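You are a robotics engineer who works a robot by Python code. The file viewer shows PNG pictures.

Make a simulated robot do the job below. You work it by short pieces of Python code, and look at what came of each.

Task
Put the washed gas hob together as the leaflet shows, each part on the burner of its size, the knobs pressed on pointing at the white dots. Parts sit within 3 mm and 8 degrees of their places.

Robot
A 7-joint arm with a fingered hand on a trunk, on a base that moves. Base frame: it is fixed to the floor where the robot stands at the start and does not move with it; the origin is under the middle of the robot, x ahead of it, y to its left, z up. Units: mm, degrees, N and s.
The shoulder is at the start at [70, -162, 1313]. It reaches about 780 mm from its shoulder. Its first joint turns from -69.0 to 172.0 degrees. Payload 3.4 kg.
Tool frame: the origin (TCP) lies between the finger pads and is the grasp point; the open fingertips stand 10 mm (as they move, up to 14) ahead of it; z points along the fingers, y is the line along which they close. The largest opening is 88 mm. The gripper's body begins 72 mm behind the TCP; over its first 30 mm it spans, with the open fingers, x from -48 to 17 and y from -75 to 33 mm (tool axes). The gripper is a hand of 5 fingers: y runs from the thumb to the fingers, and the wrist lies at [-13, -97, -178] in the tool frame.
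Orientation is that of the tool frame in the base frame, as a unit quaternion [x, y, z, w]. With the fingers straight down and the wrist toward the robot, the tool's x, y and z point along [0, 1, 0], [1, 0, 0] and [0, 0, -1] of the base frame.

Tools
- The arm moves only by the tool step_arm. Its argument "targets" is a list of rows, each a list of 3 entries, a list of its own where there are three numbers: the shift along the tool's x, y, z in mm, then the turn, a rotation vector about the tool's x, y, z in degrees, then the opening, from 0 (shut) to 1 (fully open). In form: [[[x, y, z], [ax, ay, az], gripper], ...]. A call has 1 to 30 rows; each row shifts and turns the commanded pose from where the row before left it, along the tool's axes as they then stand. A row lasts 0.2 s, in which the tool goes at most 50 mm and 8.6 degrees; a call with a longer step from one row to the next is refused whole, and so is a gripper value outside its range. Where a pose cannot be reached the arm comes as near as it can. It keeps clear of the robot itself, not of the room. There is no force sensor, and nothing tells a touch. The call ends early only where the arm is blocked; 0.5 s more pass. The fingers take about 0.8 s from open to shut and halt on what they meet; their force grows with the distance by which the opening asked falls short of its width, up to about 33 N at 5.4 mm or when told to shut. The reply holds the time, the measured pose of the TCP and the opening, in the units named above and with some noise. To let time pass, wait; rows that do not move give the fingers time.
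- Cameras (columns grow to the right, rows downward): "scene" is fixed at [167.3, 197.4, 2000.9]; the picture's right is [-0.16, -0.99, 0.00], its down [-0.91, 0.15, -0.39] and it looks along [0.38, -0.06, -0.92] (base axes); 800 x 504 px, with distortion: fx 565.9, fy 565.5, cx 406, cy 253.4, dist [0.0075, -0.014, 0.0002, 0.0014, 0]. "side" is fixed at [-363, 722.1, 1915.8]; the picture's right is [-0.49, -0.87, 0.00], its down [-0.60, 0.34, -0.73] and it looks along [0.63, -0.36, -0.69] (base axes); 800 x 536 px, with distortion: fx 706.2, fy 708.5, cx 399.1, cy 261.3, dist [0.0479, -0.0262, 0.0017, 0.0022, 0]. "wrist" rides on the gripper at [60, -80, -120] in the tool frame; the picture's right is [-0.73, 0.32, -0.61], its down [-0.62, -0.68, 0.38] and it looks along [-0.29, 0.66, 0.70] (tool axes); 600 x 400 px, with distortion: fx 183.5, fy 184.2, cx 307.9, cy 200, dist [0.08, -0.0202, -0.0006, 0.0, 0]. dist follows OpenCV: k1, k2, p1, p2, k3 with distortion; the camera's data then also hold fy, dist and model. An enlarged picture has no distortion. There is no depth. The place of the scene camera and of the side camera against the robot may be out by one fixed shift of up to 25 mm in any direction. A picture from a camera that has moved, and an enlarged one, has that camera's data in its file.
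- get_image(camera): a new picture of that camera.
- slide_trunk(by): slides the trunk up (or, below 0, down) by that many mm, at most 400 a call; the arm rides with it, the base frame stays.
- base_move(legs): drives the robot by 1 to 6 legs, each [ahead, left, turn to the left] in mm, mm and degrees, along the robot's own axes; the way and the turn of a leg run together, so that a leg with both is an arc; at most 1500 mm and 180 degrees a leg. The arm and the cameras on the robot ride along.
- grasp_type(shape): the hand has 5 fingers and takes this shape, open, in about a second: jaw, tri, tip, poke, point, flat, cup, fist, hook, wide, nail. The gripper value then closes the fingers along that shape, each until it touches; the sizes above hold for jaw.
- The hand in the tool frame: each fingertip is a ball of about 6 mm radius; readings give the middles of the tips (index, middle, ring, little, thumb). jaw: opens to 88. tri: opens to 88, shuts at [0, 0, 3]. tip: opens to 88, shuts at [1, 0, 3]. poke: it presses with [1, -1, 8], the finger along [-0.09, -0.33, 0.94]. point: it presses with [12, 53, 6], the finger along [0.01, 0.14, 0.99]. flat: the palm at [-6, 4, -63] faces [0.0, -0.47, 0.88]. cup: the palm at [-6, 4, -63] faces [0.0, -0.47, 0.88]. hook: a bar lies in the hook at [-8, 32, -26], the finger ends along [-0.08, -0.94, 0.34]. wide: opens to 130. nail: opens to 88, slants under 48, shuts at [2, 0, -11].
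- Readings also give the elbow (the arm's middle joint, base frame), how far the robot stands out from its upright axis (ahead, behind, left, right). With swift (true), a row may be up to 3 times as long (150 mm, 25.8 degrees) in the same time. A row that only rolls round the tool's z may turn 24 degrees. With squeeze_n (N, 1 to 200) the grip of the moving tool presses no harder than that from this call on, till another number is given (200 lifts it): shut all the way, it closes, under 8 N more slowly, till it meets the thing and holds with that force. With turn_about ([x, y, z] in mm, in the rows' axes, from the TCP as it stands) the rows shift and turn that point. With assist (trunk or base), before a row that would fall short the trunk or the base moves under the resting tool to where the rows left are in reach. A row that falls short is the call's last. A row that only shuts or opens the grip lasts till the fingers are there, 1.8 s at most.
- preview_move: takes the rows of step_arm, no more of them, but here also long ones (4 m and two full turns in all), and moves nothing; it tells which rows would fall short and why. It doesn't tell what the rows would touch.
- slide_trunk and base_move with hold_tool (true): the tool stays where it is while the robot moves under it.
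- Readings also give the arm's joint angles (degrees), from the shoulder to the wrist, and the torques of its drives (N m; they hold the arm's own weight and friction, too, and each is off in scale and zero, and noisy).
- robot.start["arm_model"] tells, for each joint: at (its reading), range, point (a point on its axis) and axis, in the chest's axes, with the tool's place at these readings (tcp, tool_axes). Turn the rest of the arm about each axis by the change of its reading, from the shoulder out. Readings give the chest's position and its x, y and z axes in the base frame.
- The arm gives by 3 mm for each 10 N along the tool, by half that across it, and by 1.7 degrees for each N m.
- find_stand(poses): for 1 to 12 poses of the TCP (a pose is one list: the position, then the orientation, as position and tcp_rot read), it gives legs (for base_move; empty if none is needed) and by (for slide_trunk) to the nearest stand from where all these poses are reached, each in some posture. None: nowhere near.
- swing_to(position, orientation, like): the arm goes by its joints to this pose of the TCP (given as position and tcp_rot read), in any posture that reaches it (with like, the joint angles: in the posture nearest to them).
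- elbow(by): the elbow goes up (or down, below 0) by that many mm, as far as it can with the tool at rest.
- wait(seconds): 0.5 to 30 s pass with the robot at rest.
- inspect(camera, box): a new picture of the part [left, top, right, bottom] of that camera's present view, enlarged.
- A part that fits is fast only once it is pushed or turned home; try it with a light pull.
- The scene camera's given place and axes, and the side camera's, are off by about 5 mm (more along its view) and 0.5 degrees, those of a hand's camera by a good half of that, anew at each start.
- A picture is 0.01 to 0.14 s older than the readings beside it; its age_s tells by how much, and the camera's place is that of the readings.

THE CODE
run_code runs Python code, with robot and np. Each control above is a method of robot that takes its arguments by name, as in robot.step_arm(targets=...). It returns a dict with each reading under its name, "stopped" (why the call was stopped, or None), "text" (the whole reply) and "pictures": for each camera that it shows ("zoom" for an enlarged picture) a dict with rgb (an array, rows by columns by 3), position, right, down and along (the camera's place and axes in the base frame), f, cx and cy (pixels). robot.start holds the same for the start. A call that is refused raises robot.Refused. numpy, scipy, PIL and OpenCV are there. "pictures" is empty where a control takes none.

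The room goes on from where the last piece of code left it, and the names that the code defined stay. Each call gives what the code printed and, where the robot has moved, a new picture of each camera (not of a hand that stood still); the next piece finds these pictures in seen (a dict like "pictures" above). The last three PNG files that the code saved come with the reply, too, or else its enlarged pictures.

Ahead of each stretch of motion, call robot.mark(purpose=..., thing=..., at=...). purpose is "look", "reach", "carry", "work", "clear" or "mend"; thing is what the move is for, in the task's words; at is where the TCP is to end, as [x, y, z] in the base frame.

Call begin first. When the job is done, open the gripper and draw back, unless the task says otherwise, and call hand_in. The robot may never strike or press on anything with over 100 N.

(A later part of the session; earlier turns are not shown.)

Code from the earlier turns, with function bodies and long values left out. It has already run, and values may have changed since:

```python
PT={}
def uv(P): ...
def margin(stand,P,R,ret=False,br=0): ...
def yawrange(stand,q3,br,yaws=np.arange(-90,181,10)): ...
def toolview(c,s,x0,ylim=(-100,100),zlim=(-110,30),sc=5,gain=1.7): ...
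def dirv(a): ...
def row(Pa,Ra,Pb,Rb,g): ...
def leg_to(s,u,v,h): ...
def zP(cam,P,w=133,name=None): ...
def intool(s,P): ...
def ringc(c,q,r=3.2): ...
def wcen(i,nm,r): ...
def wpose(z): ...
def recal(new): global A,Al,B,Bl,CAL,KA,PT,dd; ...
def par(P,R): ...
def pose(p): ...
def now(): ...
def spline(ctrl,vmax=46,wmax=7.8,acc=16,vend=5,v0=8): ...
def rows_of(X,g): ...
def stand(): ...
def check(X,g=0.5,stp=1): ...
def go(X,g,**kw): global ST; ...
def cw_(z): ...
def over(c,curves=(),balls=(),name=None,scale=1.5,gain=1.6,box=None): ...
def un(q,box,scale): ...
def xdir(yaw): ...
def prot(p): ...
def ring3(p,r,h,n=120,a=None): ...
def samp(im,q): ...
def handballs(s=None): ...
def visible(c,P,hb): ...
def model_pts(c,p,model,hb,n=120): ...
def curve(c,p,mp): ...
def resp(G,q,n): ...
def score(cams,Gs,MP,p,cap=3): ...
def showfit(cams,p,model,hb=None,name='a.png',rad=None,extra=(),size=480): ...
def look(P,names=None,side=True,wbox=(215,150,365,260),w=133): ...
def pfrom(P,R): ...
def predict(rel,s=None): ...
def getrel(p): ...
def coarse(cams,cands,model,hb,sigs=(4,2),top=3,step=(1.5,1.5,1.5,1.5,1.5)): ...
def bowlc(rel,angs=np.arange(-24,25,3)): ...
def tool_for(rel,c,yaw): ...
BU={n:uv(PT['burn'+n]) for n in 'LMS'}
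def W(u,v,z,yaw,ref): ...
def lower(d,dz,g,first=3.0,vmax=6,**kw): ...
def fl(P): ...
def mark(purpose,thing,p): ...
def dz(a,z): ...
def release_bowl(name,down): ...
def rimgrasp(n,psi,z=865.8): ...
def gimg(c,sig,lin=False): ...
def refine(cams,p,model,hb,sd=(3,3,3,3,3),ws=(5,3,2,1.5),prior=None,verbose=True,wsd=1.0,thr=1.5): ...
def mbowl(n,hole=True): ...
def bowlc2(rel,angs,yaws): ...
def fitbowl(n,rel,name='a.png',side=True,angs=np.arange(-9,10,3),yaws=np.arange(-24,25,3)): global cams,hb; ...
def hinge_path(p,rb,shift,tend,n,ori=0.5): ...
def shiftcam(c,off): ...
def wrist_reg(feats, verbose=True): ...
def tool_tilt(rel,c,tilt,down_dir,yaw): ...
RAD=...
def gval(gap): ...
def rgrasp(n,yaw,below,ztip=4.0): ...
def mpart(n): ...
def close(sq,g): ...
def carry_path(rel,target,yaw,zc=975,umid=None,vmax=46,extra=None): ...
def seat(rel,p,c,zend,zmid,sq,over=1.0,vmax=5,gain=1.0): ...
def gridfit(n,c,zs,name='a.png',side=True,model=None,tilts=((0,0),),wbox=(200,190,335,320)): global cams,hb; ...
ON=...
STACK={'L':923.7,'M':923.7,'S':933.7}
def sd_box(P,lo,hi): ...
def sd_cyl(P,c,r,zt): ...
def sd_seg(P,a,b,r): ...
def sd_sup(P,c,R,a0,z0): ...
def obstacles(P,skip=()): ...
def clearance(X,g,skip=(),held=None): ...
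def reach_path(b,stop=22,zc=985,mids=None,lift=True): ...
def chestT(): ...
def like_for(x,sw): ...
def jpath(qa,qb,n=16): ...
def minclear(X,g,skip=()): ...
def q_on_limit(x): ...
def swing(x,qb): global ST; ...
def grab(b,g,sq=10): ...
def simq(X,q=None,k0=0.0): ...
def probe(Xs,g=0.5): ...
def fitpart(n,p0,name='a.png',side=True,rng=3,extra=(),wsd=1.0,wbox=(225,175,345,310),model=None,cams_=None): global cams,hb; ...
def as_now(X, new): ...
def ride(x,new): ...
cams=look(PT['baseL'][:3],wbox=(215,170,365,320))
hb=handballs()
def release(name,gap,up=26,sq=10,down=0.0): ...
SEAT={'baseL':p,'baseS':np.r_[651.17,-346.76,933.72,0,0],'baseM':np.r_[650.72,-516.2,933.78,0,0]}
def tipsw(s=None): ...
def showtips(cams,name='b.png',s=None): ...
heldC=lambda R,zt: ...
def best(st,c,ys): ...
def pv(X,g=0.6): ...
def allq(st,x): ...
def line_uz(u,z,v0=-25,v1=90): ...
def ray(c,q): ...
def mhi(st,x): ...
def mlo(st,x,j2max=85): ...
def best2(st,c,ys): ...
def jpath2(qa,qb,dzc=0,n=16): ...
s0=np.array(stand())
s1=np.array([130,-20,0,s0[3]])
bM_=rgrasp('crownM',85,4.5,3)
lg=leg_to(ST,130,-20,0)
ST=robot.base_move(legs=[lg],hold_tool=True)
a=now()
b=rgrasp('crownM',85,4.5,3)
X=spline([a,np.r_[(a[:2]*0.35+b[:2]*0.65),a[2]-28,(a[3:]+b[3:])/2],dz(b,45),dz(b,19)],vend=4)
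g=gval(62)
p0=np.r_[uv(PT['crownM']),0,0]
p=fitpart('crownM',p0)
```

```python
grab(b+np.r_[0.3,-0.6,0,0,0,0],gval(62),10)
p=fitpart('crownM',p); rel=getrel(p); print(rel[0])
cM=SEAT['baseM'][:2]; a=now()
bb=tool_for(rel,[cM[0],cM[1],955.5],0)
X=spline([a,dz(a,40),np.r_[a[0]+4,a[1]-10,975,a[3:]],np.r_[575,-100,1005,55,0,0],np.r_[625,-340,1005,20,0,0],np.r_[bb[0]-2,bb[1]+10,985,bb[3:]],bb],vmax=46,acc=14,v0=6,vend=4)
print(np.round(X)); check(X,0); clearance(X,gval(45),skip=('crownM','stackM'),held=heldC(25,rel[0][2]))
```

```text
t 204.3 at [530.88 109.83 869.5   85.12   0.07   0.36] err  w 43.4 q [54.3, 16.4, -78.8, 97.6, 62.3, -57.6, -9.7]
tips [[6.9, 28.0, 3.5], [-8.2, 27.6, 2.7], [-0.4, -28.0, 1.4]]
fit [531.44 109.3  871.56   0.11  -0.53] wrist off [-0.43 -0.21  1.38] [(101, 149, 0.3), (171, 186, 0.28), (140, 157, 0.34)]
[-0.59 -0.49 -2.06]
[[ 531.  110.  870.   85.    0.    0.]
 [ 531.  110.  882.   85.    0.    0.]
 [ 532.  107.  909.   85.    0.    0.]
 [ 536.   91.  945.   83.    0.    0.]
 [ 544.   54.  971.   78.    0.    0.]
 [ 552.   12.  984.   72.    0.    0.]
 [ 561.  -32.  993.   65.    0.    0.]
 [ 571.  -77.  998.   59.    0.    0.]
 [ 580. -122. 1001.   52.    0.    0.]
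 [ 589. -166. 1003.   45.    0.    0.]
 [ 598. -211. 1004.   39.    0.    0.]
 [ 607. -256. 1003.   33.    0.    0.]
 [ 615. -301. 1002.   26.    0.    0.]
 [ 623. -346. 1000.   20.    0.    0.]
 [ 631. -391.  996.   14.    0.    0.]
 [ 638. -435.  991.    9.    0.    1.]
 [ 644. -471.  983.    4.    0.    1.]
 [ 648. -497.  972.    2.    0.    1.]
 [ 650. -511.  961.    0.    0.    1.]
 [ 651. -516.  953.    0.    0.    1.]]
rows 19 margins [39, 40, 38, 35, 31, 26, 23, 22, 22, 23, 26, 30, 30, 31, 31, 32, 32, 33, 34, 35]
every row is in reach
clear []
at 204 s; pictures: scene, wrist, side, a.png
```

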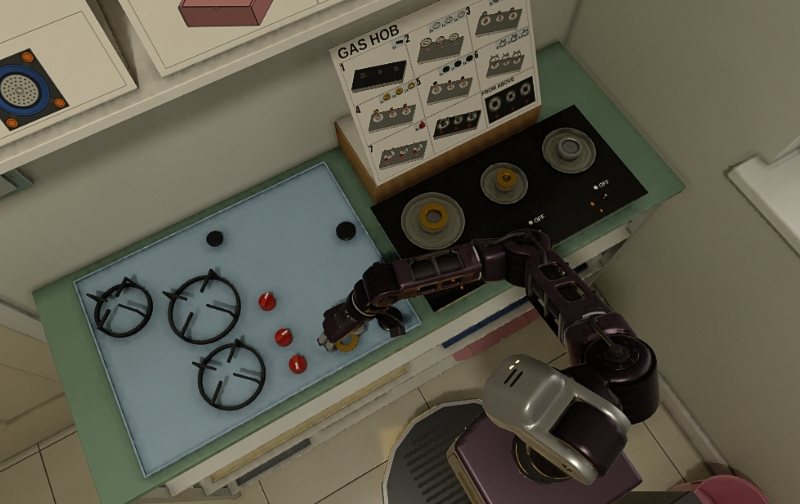

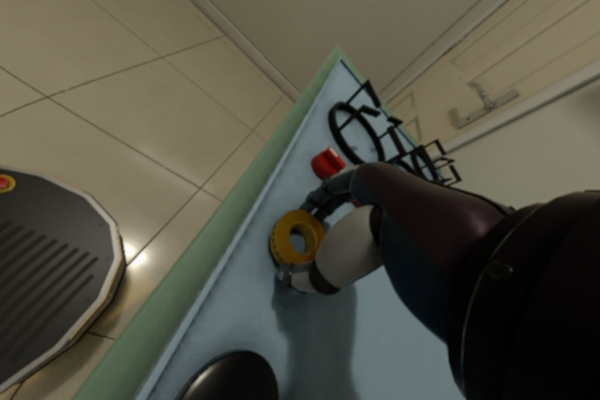

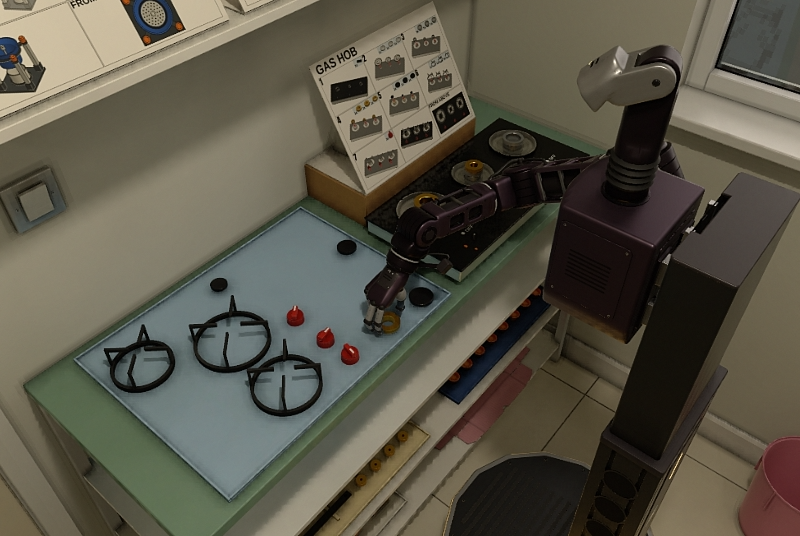

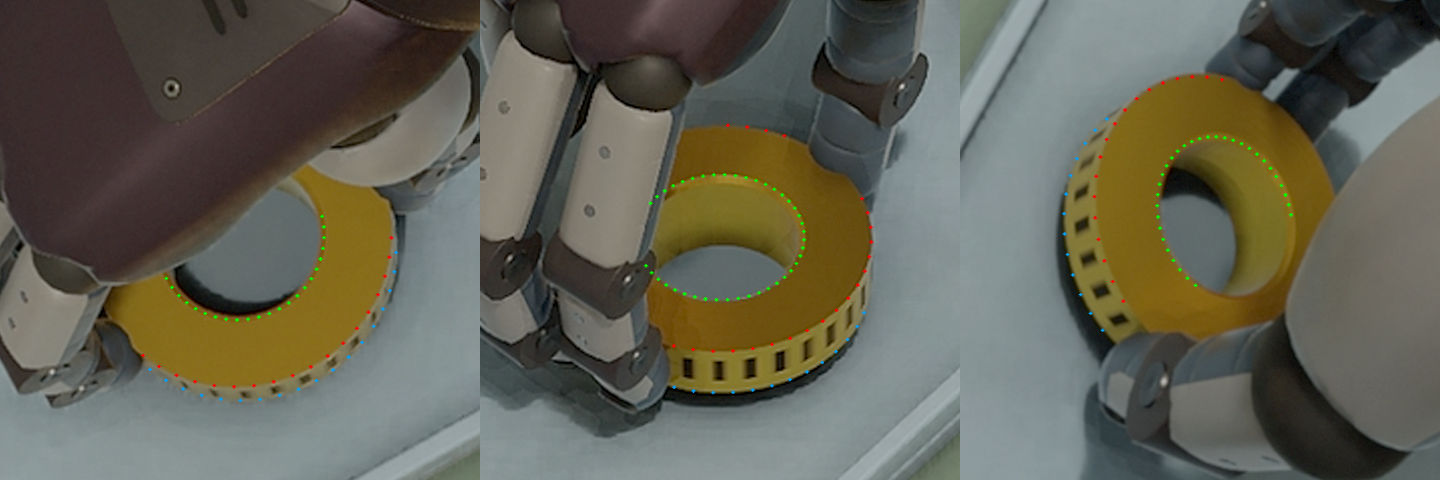

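```python
mark('carry','medium brass crown',dz(bb,-12))
go(X,0,squeeze_n=10); print(uv(ST['elbow']))
pp=predict(rel); print(pp)
p=fitpart('crownM',pp); rel=getrel(p); print(rel[0])
```

```text
t 209.3 at [ 650.92 -515.09  954.6     0.14    0.11    0.76] err [-0.28  0.49  1.15  0.14 -0.11 -0.12] w 42.6 q [51.9, 73.2, -54.7, 68.4, 87.7, -48.4, -10.3]
tips [[6.9, 28.0, 3.5], [-8.2, 27.6, 2.7], [-0.6, -27.5, 2.5]]
[ 300.44 -462.58 1160.4 ]
[ 650.44 -515.7   956.66   -0.12   -0.11]
fit [ 650.93 -518.17  954.13    2.18    0.34] wrist off [-0.87 -0.06  0.15] [(176, 182, 0.33), (207, 224, 0.26), (60, 145, 0.38)]
[-3.09 -0.    0.43]
at 209 s; pictures: scene, wrist, side, a.png
```

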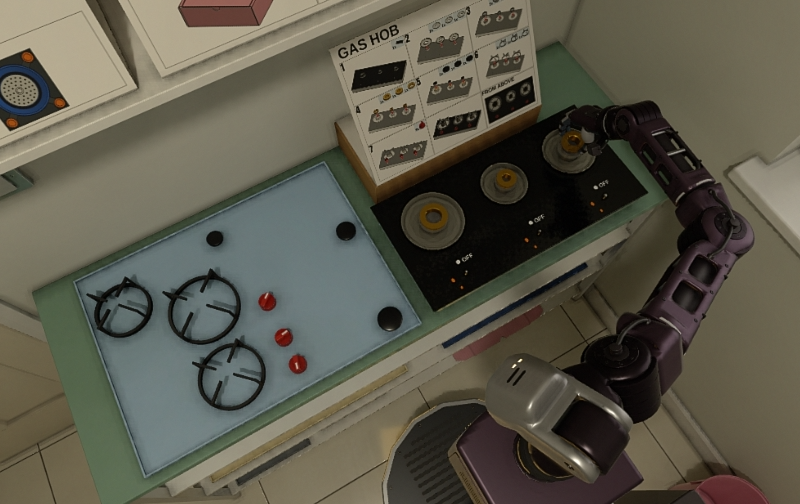

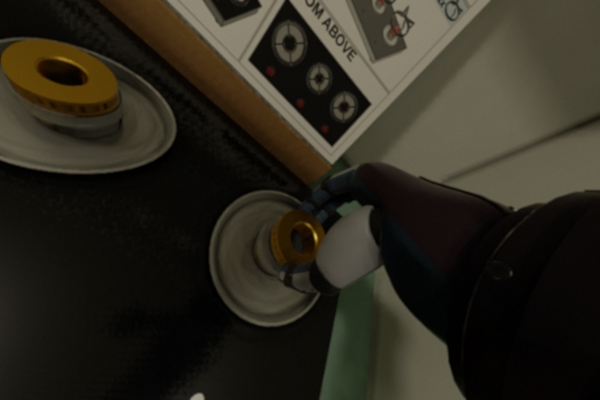

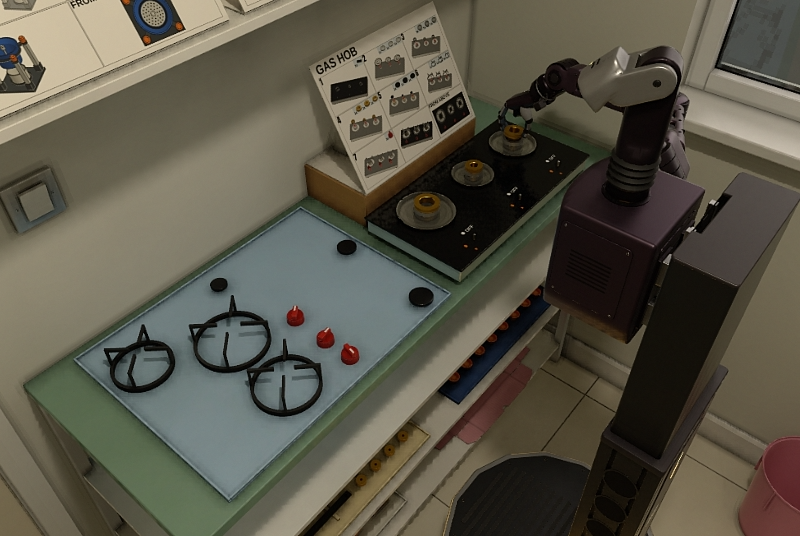

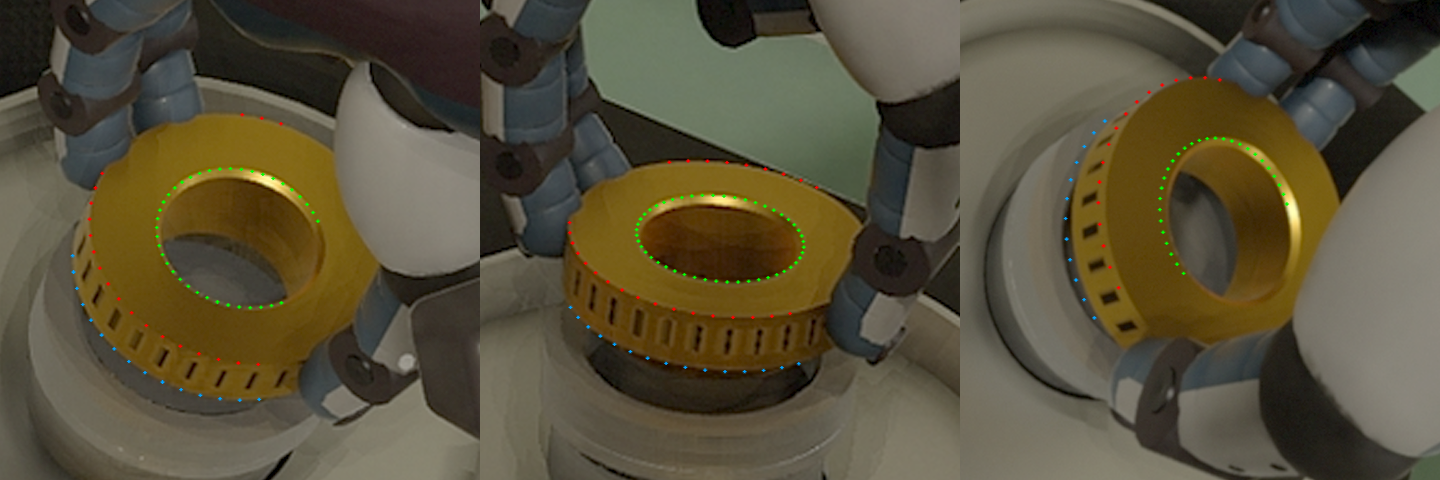

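```python
seat(rel,p,cM,943.7,951.0,10,over=0.8)
pp=predict(rel); print(pp)
p=fitpart('crownM',pp)
```

```text
corr [-0.21  1.98 -3.25  0.   -0.34 -2.18]
t 210.4 at [ 651.79 -513.92  943.2     0.3    -0.11   -1.17] err [ 1.08 -0.81 -0.05  0.16  0.12  0.25] w 42.8 q [50.7, 73.3, -55.5, 70.0, 84.8, -46.1, -8.0]
tips [[6.9, 28.0, 3.5], [-8.2, 27.6, 2.7], [0.7, -27.5, 1.7]]
[8.23, 7.99, 5.43, 0.39, 0.09, 0.56, 0.04]
[ 651.81 -517.01  942.84    0.24    0.12]
fit [ 650.64 -515.65  944.33   -0.54   -0.43] wrist off [-1.28 -0.75 -0.53] [(144, 165, 0.38), (197, 225, 0.36), (126, 147, 0.29)]
at 210 s; pictures: scene, wrist, side, a.png
```

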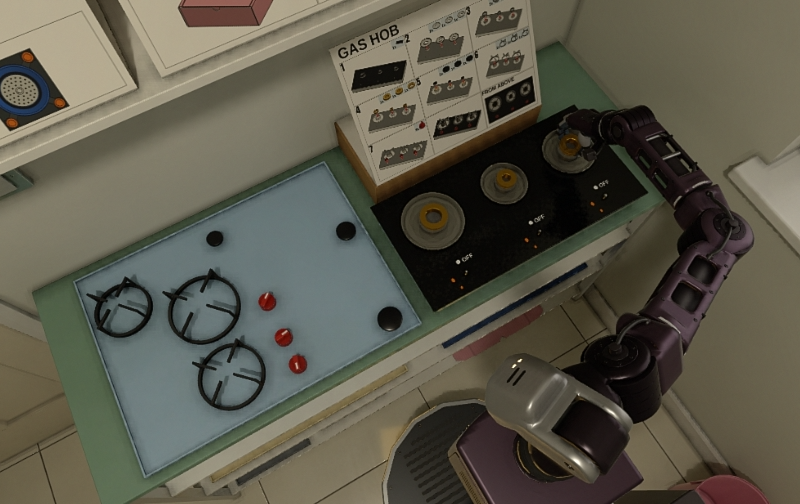

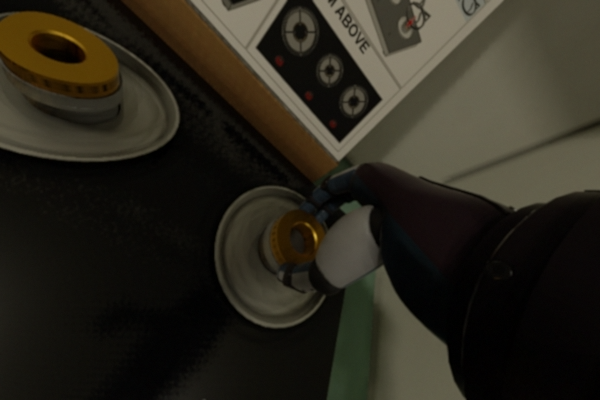

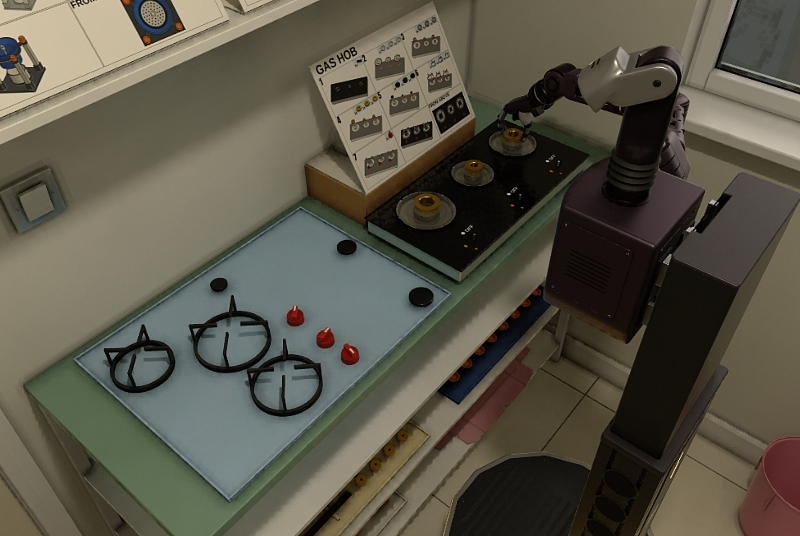

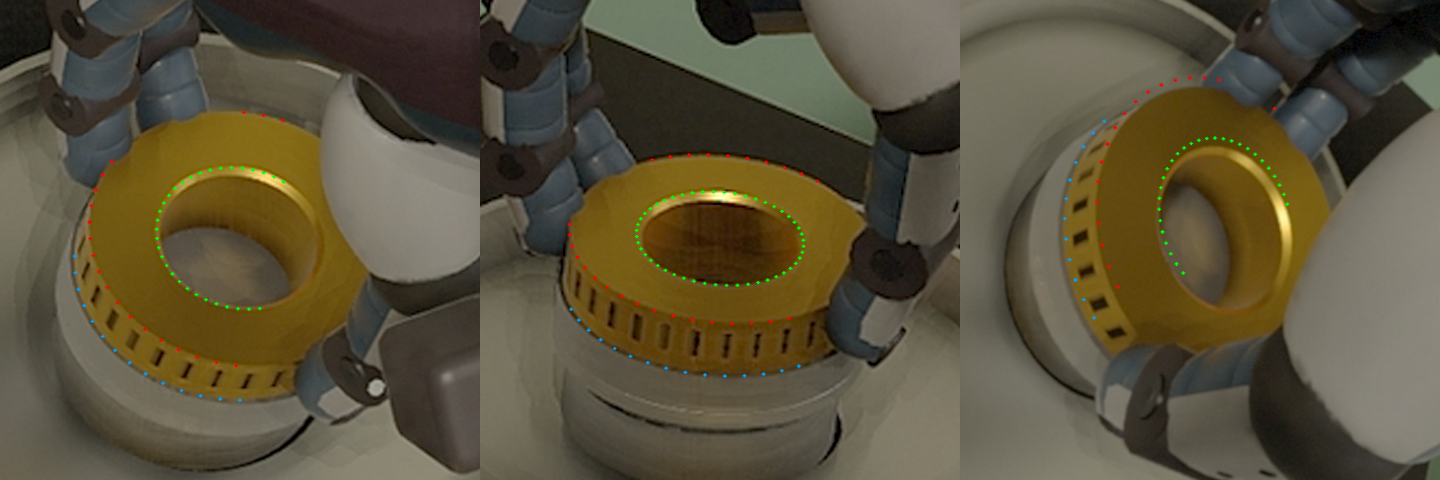

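```python
release('medium brass crown',60,up=22,sq=10,down=0.5)
p=fitpart('crownM',np.r_[p[:2],943.7,0,0]); SEAT['crownM']=p; ON['crownM']=False; STACK['M']=943.7
b=rgrasp('capM',40,2.8,3); a=now()
X=spline([a,a+np.r_[2,15,12,0,0,0],np.r_[665,-330,1000,15,0,0],np.r_[690,-130,1000,32,0,0],np.r_[b[0]-8,b[1]-10,950,b[3:]],dz(b,38),dz(b,18)],vend=4)
g=np.linspace(gval(60),gval(55),len(X)-1); print(np.round(X)); check(X,g); clearance(X,g,skip=('capM',))
```

```text
t 212.7 at [ 651.44 -513.14  965.8     0.23   -0.11   -1.17] err  w 60.4 q [52.6, 74.4, -54.5, 71.6, 84.2, -49.3, -7.0]
tips [[7.6, 36.3, 2.6], [-7.6, 34.5, 2.8], [0.3, -37.1, 3.3]]
fit [ 650.14 -515.38  944.04   -0.29   -0.22] wrist off [-0.29 -0.2  -0.61] [(200, 217, 0.33), (248, 274, 0.15), (90, 213, 0.43)]
[[ 651. -513.  966.    0.   -0.   -1.]
 [ 653. -500.  972.    1.   -0.   -1.]
 [ 655. -471.  979.    3.   -0.   -1.]
 [ 658. -430.  985.    6.   -0.   -1.]
 [ 662. -387.  990.   10.   -0.   -1.]
 [ 666. -343.  994.   14.   -0.   -0.]
 [ 670. -300.  997.   18.   -0.   -0.]
 [ 675. -256.  998.   21.   -0.   -0.]
 [ 681. -213.  998.   25.   -0.   -0.]
 [ 688. -170.  995.   28.   -0.   -0.]
 [ 698. -128.  989.   32.    0.    0.]
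 [ 710.  -87.  978.   35.    0.    0.]
 [ 724.  -49.  961.   37.    0.    0.]
 [ 737.  -20.  938.   39.    0.    0.]
 [ 744.   -7.  914.   40.    0.    0.]
 [ 746.   -3.  895.   40.    0.    0.]
 [ 747.   -3.  886.   40.    0.    0.]]
rows 16 margins [34, 34, 33, 32, 31, 30, 30, 29, 29, 29, 29, 30, 33, 35, 38, 40, 40]
every row is in reach
clear [((12, 0.0), 'stackM'), ((26, 16.0), 'hob')]
at 213 s; pictures: scene, wrist, side, a.png
```

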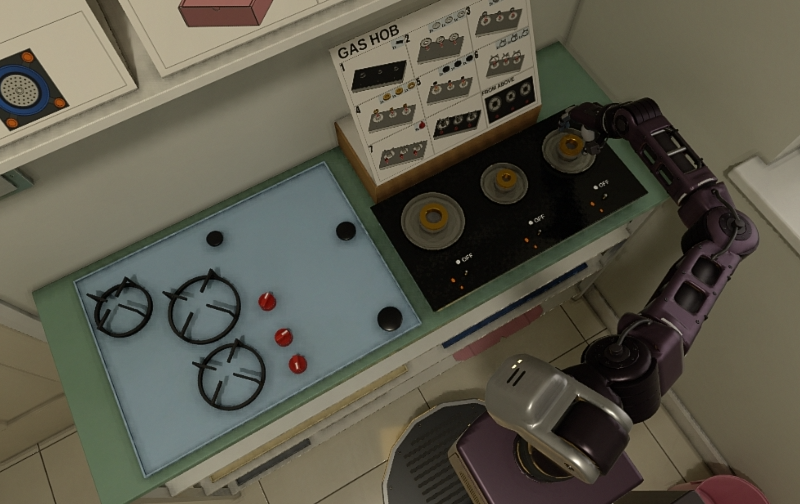

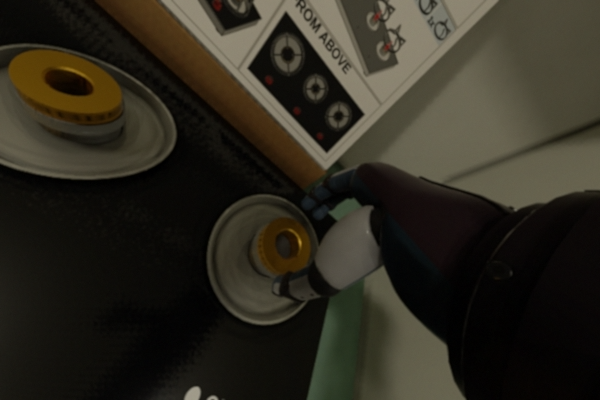

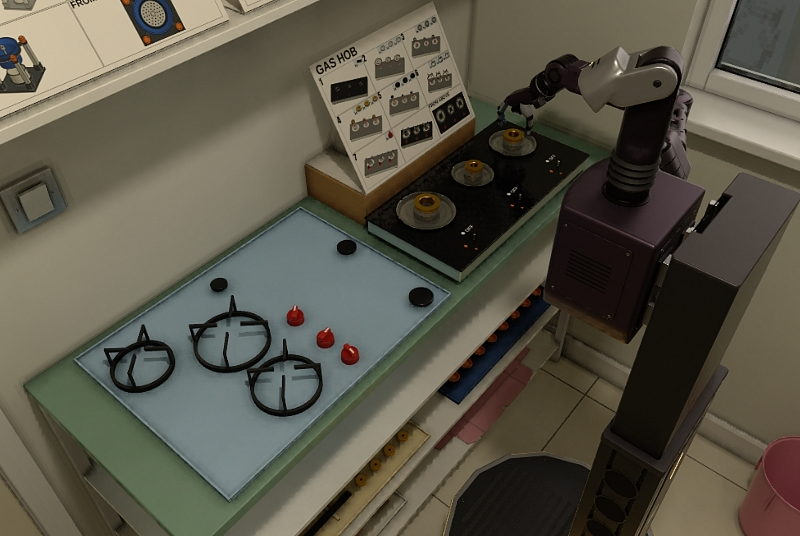

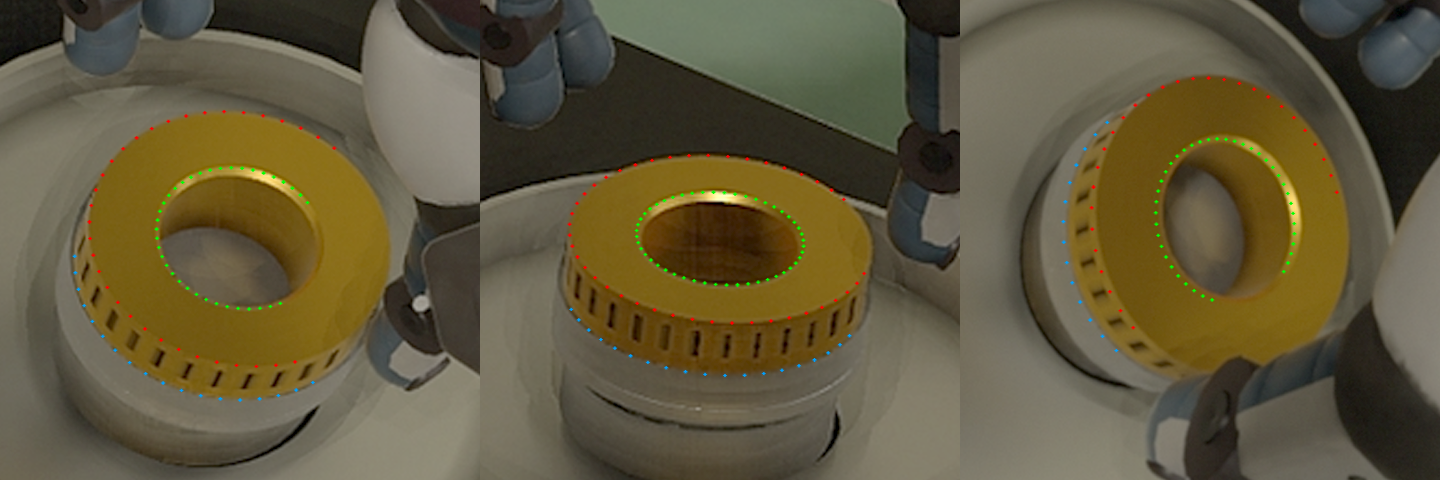

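```python
mark('reach','medium black cap',b)
go(X,g); print(uv(ST['elbow']))
p0=np.r_[uv(PT['capM']),0,0]
p=fitpart('capM',p0); print(p, p0)
```

```text
t 216.3 at [748.67  -2.76 886.2   39.57  -0.06  -0.22] err [ 2.03 -0.17 -0.14 -0.43 -0.06 -0.22] w 55.0 q [62.2, 16.0, -70.0, 63.9, 57.6, -51.2, 5.6]
tips [[7.2, 32.9, 3.0], [-6.5, 33.4, 3.1], [-0.3, -34.1, 3.1]]
[ 476.16 -236.62 1083.9 ]
fit [747.84  -3.69 868.15   0.46   1.8 ] wrist off [ 0.69 -0.07 -0.79] [(58, 62, 0.29), (104, 112, 0.29), (66, 75, 0.24)]
[747.84  -3.69 868.15   0.46   1.8 ] [747.29  -3.35 868.14   0.     0.  ]
at 216 s; pictures: scene, wrist, side, a.png
```

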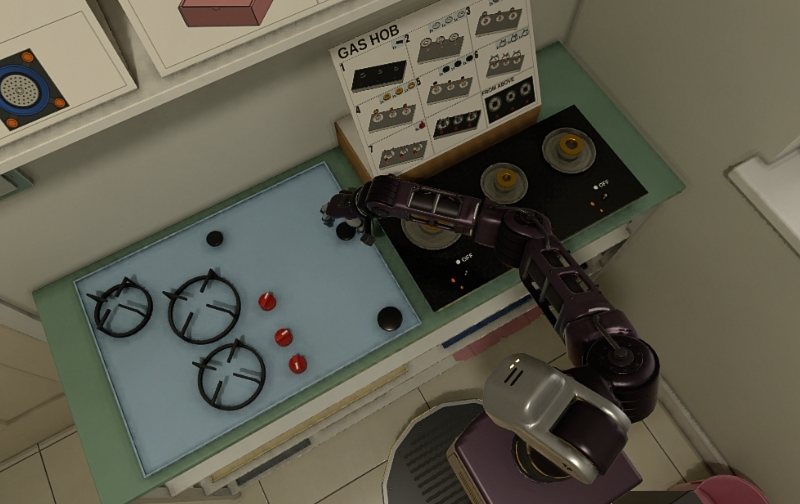

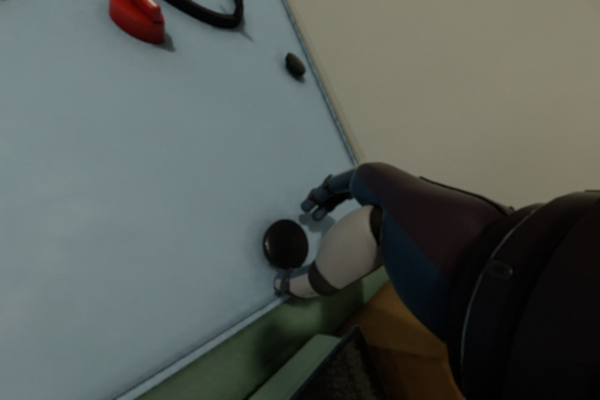

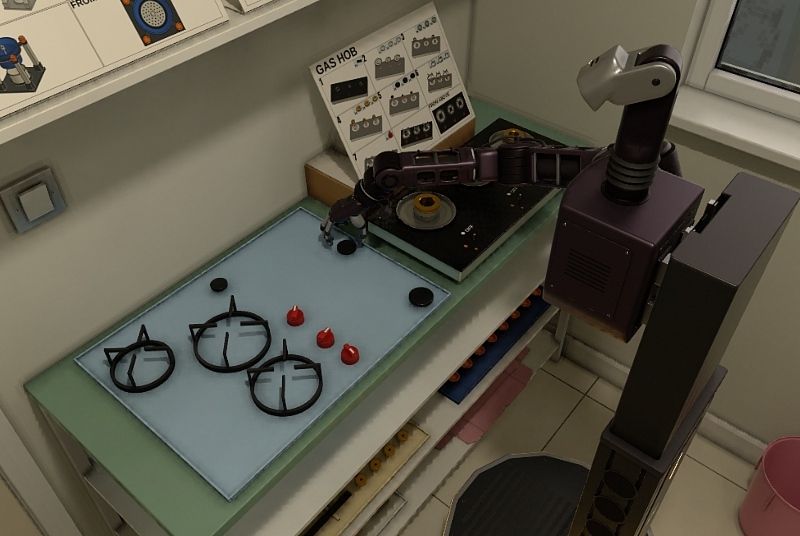

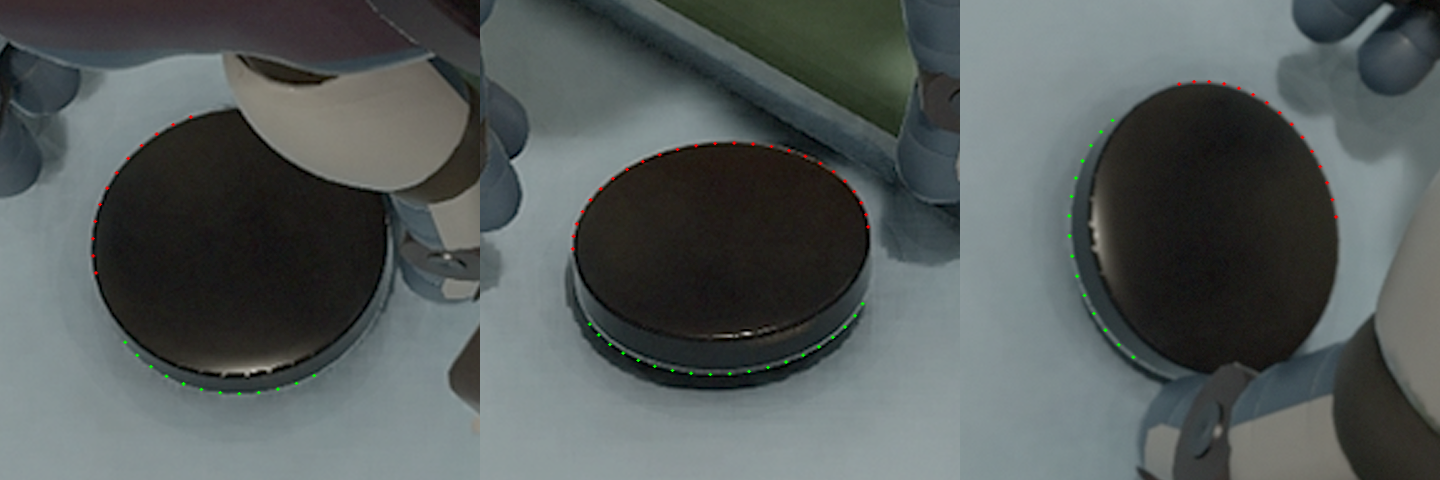

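```python
grab(b+np.r_[0.5,-0.3,-0.6,0,0,0],gval(55),9)
p=fitpart('capM',np.r_[p[:3],0,0]); rel=getrel(p); print(rel[0])
cM=SEAT['crownM'][:2]*0.7+np.array(BU['M'][:2])*0.3; a=now()
bb=tool_for(rel,[cM[0],cM[1],962.5],0)
X=spline([a,dz(a,40),np.r_[a[0]-8,a[1]-8,975,a[3:]],np.r_[690,-130,1010,32,0,0],np.r_[665,-330,1010,15,0,0],np.r_[bb[0]+1,bb[1]+10,992,bb[3:]],bb],vmax=46,acc=14,v0=6,vend=4)
check(X,0); clearance(X,gval(39),skip=('capM','stackM'),held=heldC(22,rel[0][2]))
```

```text
t 218.8 at [747.55  -3.19 867.    40.07  -0.     0.  ] err  w 37.0 q [60.6, 15.3, -70.1, 61.4, 58.0, -48.9, 3.2]
tips [[6.6, 24.5, 4.0], [-7.5, 22.1, 3.6], [-0.1, -26.6, 1.8]]
fit [746.4   -4.24 868.35   0.1    1.12] wrist off [-0.24  0.1  -0.09] [(39, 44, 0.33), (72, 81, 0.43), (15, 43, 0.55)]
[-0.06 -1.56 -1.35]
rows 17 margins [40, 40, 39, 35, 32, 29, 28, 28, 28, 28, 29, 30, 31, 32, 33, 34, 35, 36]
every row is in reach
clear [((28, 1.0), 'hob')]
at 219 s; pictures: scene, wrist, side, a.png
```

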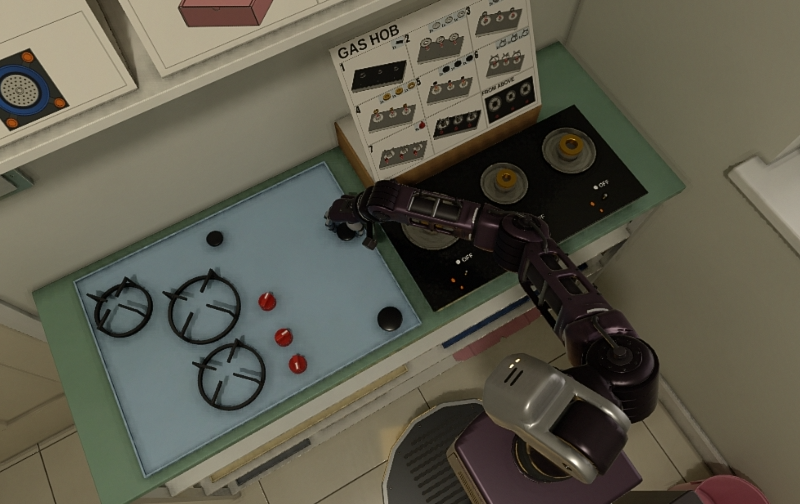

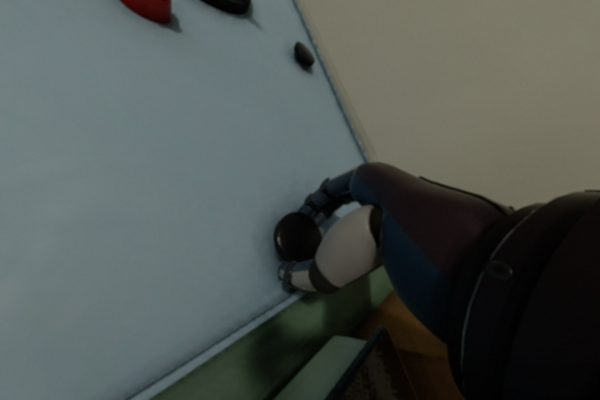

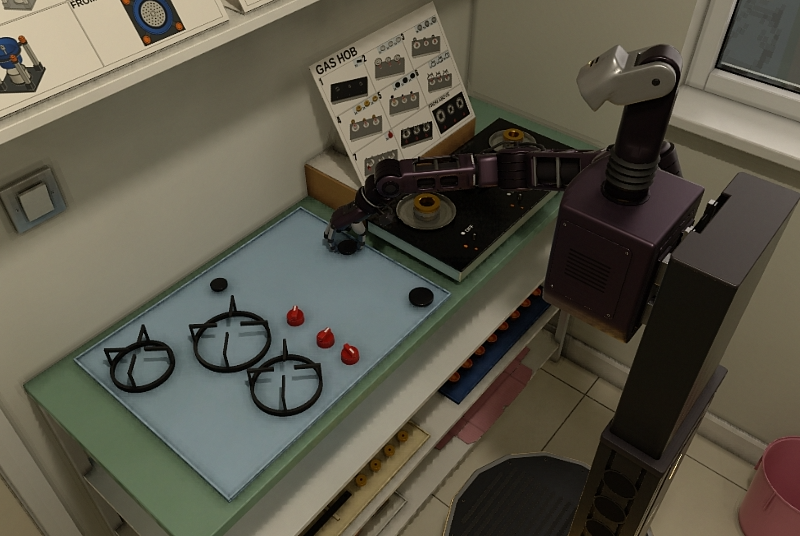

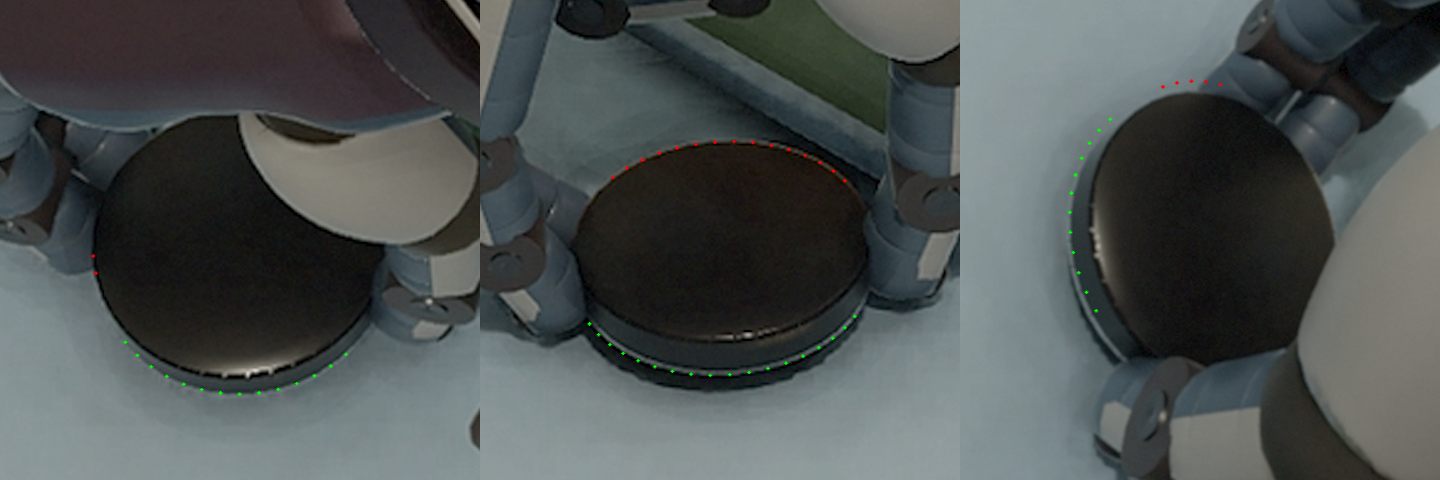

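```python
mark('carry','medium black cap',dz(bb,-11))
go(X,0,squeeze_n=9)
pp=predict(rel); print(pp)
p=fitpart('capM',pp); rel=getrel(p); print(rel[0])
```

```text
t 222.8 at [ 652.53 -517.62  961.2    -0.02   -0.84   -0.81] err [ 0.59 -1.99  0.03 -0.02 -0.04 -0.02] w 36.3 q [51.9, 74.3, -54.7, 70.5, 85.6, -47.6, -8.2]
tips [[6.6, 24.5, 4.0], [-6.9, 21.8, 3.0], [-0.1, -26.6, 1.8]]
[ 650.96 -517.65  962.53   -0.02   -0.04]
fit [ 648.86 -514.73  963.8    -1.75    0.2 ] wrist off [ 0.37 -0.71 -0.14] [(50, 61, 0.18), (70, 70, 0.38), (47, 52, 0.22)]
[ 2.85 -3.64 -2.7 ]
at 223 s; pictures: scene, wrist, side, a.png
```

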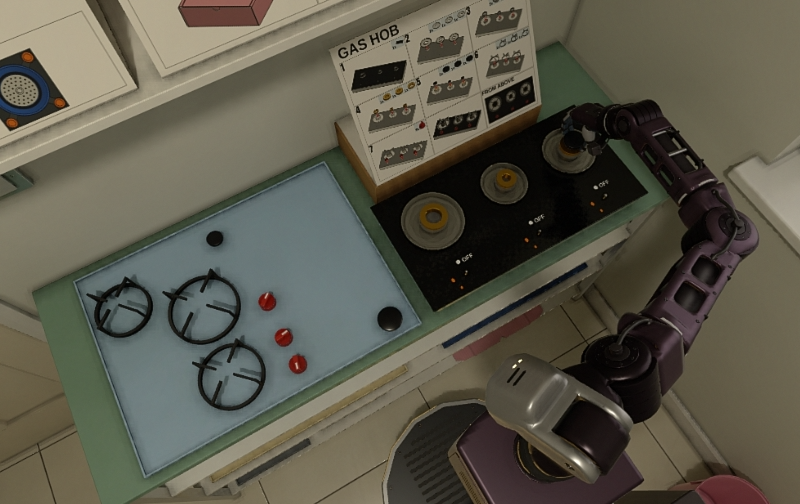

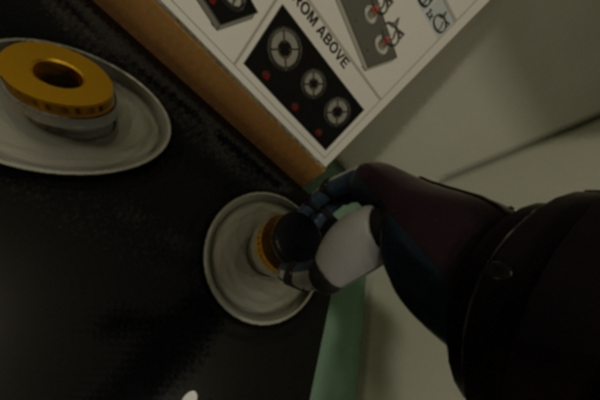

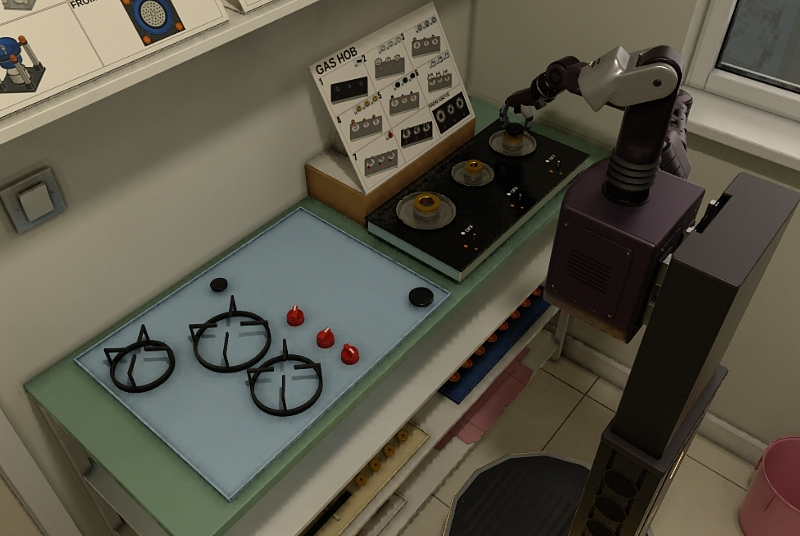

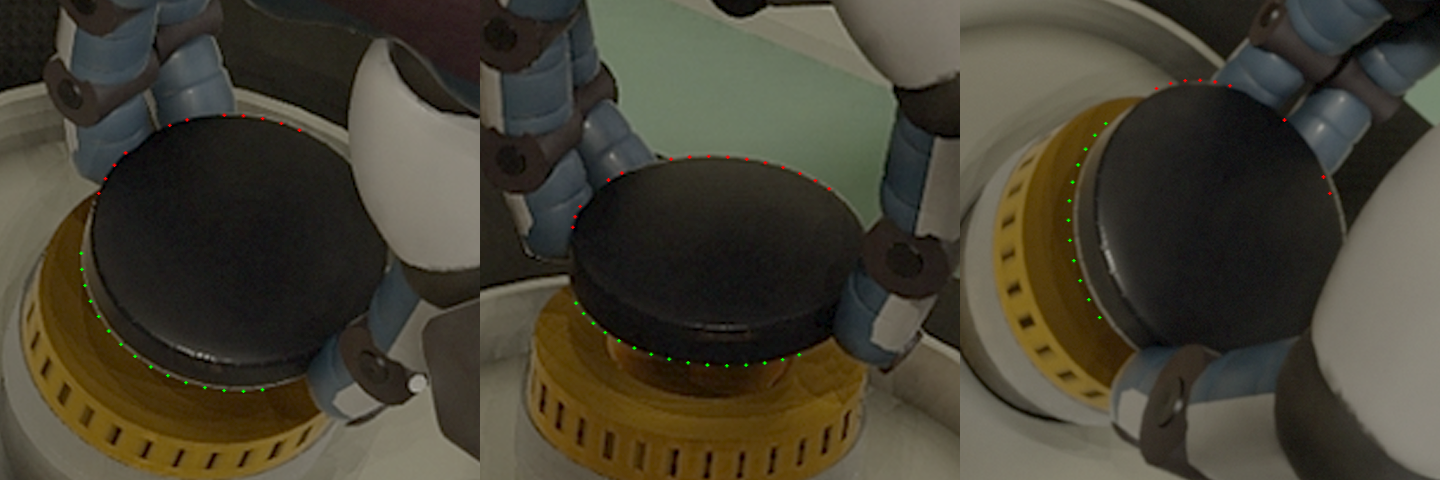

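```python
p2=np.r_[649.1,-515.1,963.3,p[3]*0.7,p[4]]; rel=getrel(p2)
seat(rel,p2,cM,952.6,958.5,9,over=0.0,vmax=4)
pp=predict(rel); print(pp)
p=fitpart('capM',pp)
```

```text
corr [ 1.28 -0.52 -4.84  0.   -0.2   1.22]
t 223.7 at [ 653.16 -516.25  953.3    -0.28   -0.98    0.4 ] err [-0.66  1.89  2.84 -0.26  0.06 -0.01] w 35.5 q [51.2, 73.2, -54.3, 68.3, 87.5, -46.8, -10.2]
tips [[6.6, 24.5, 4.0], [-8.7, 22.4, 3.2], [-0.1, -26.6, 1.8]]
[5.95, 6.19, 3.68, 0.2, 0.1, 0.02, 0.01]
[ 649.73 -513.76  955.44   -0.01    0.06]
fit [ 651.55 -516.43  955.81    1.4     0.76] wrist off [-0.26  0.35 -0.19] [(36, 50, 0.2), (60, 65, 0.21), (39, 41, 0.2)]
at 224 s; pictures: scene, wrist, side, a.png
```

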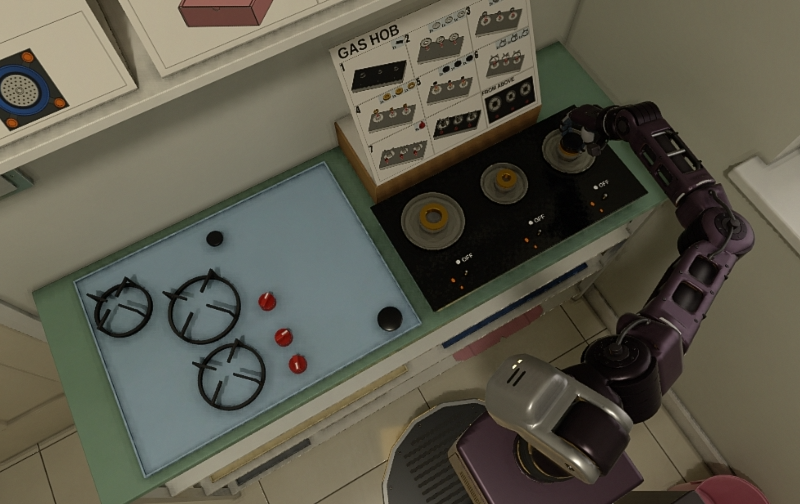

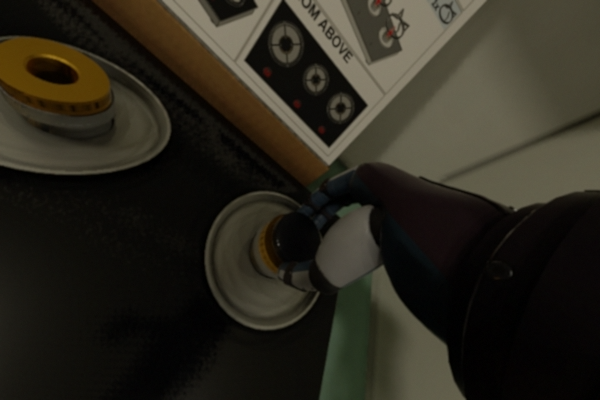

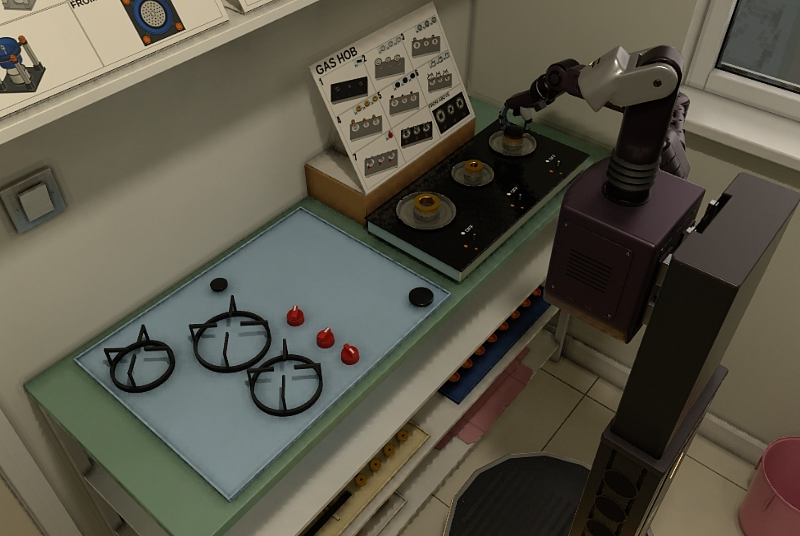

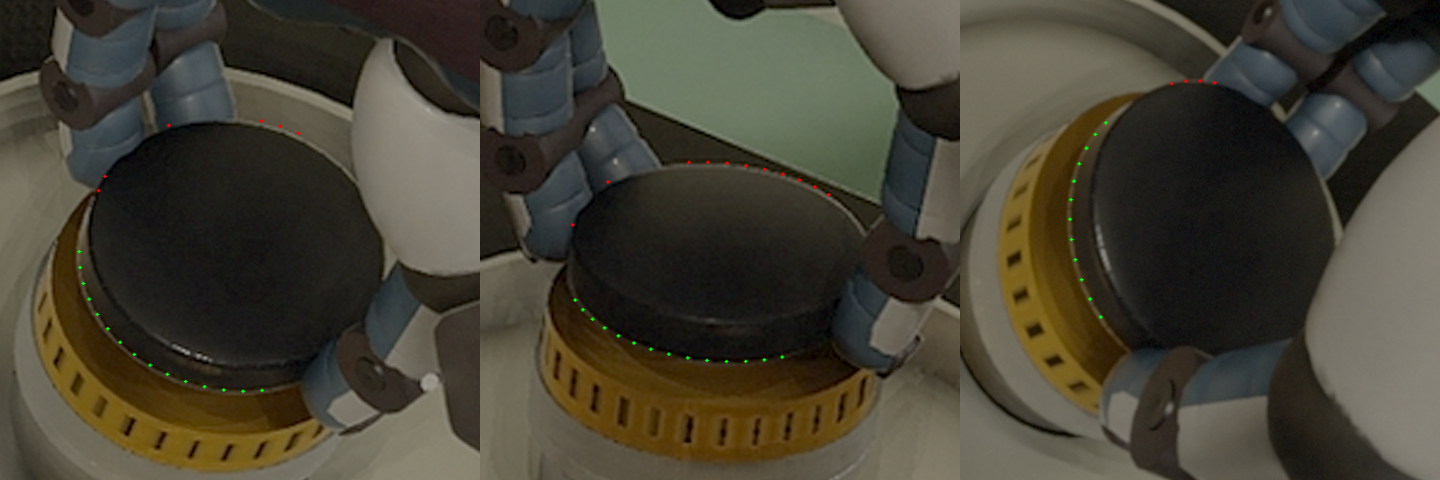

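```python
R_=RAD['capM']; mc=[(R_,0,-0.1,1),(R_,-7.7,-1,-0.3)]
for t in ([3,0],[5,0],[3,3],[5,-2]):
    pq=refine(cams,np.r_[651,-516,955,t],mc,hb,sd=(3,3,3,6,6),ws=(5,3,2,1.5),thr=0.8)
showfit(cams,pq,mc,hb,name='a.png',extra=[ring3(np.r_[SEAT['crownM'][:3],0,0],24.9,0),ring3(pq,R_-0.5,0)],size=600)
```

```text
fit [ 651.59 -516.46  955.79    1.39    0.75] wrist off [-0.26  0.34 -0.23] [(35, 50, 0.2), (58, 63, 0.23), (39, 41, 0.13)]
fit [ 651.58 -516.43  955.81    1.47    0.63] wrist off [-0.27  0.32 -0.23] [(33, 50, 0.19), (57, 63, 0.25), (40, 42, 0.17)]
fit [ 651.6  -516.5   955.74    1.29    1.05] wrist off [ 0.18 -0.14 -0.01] [(32, 51, 0.19), (57, 63, 0.19), (28, 41, 0.32)]
fit [ 651.58 -516.47  955.79    1.45    0.64] wrist off [-0.25  0.35 -0.25] [(34, 50, 0.19), (59, 64, 0.25), (39, 41, 0.12)]
at 224 s; pictures: a.png
```

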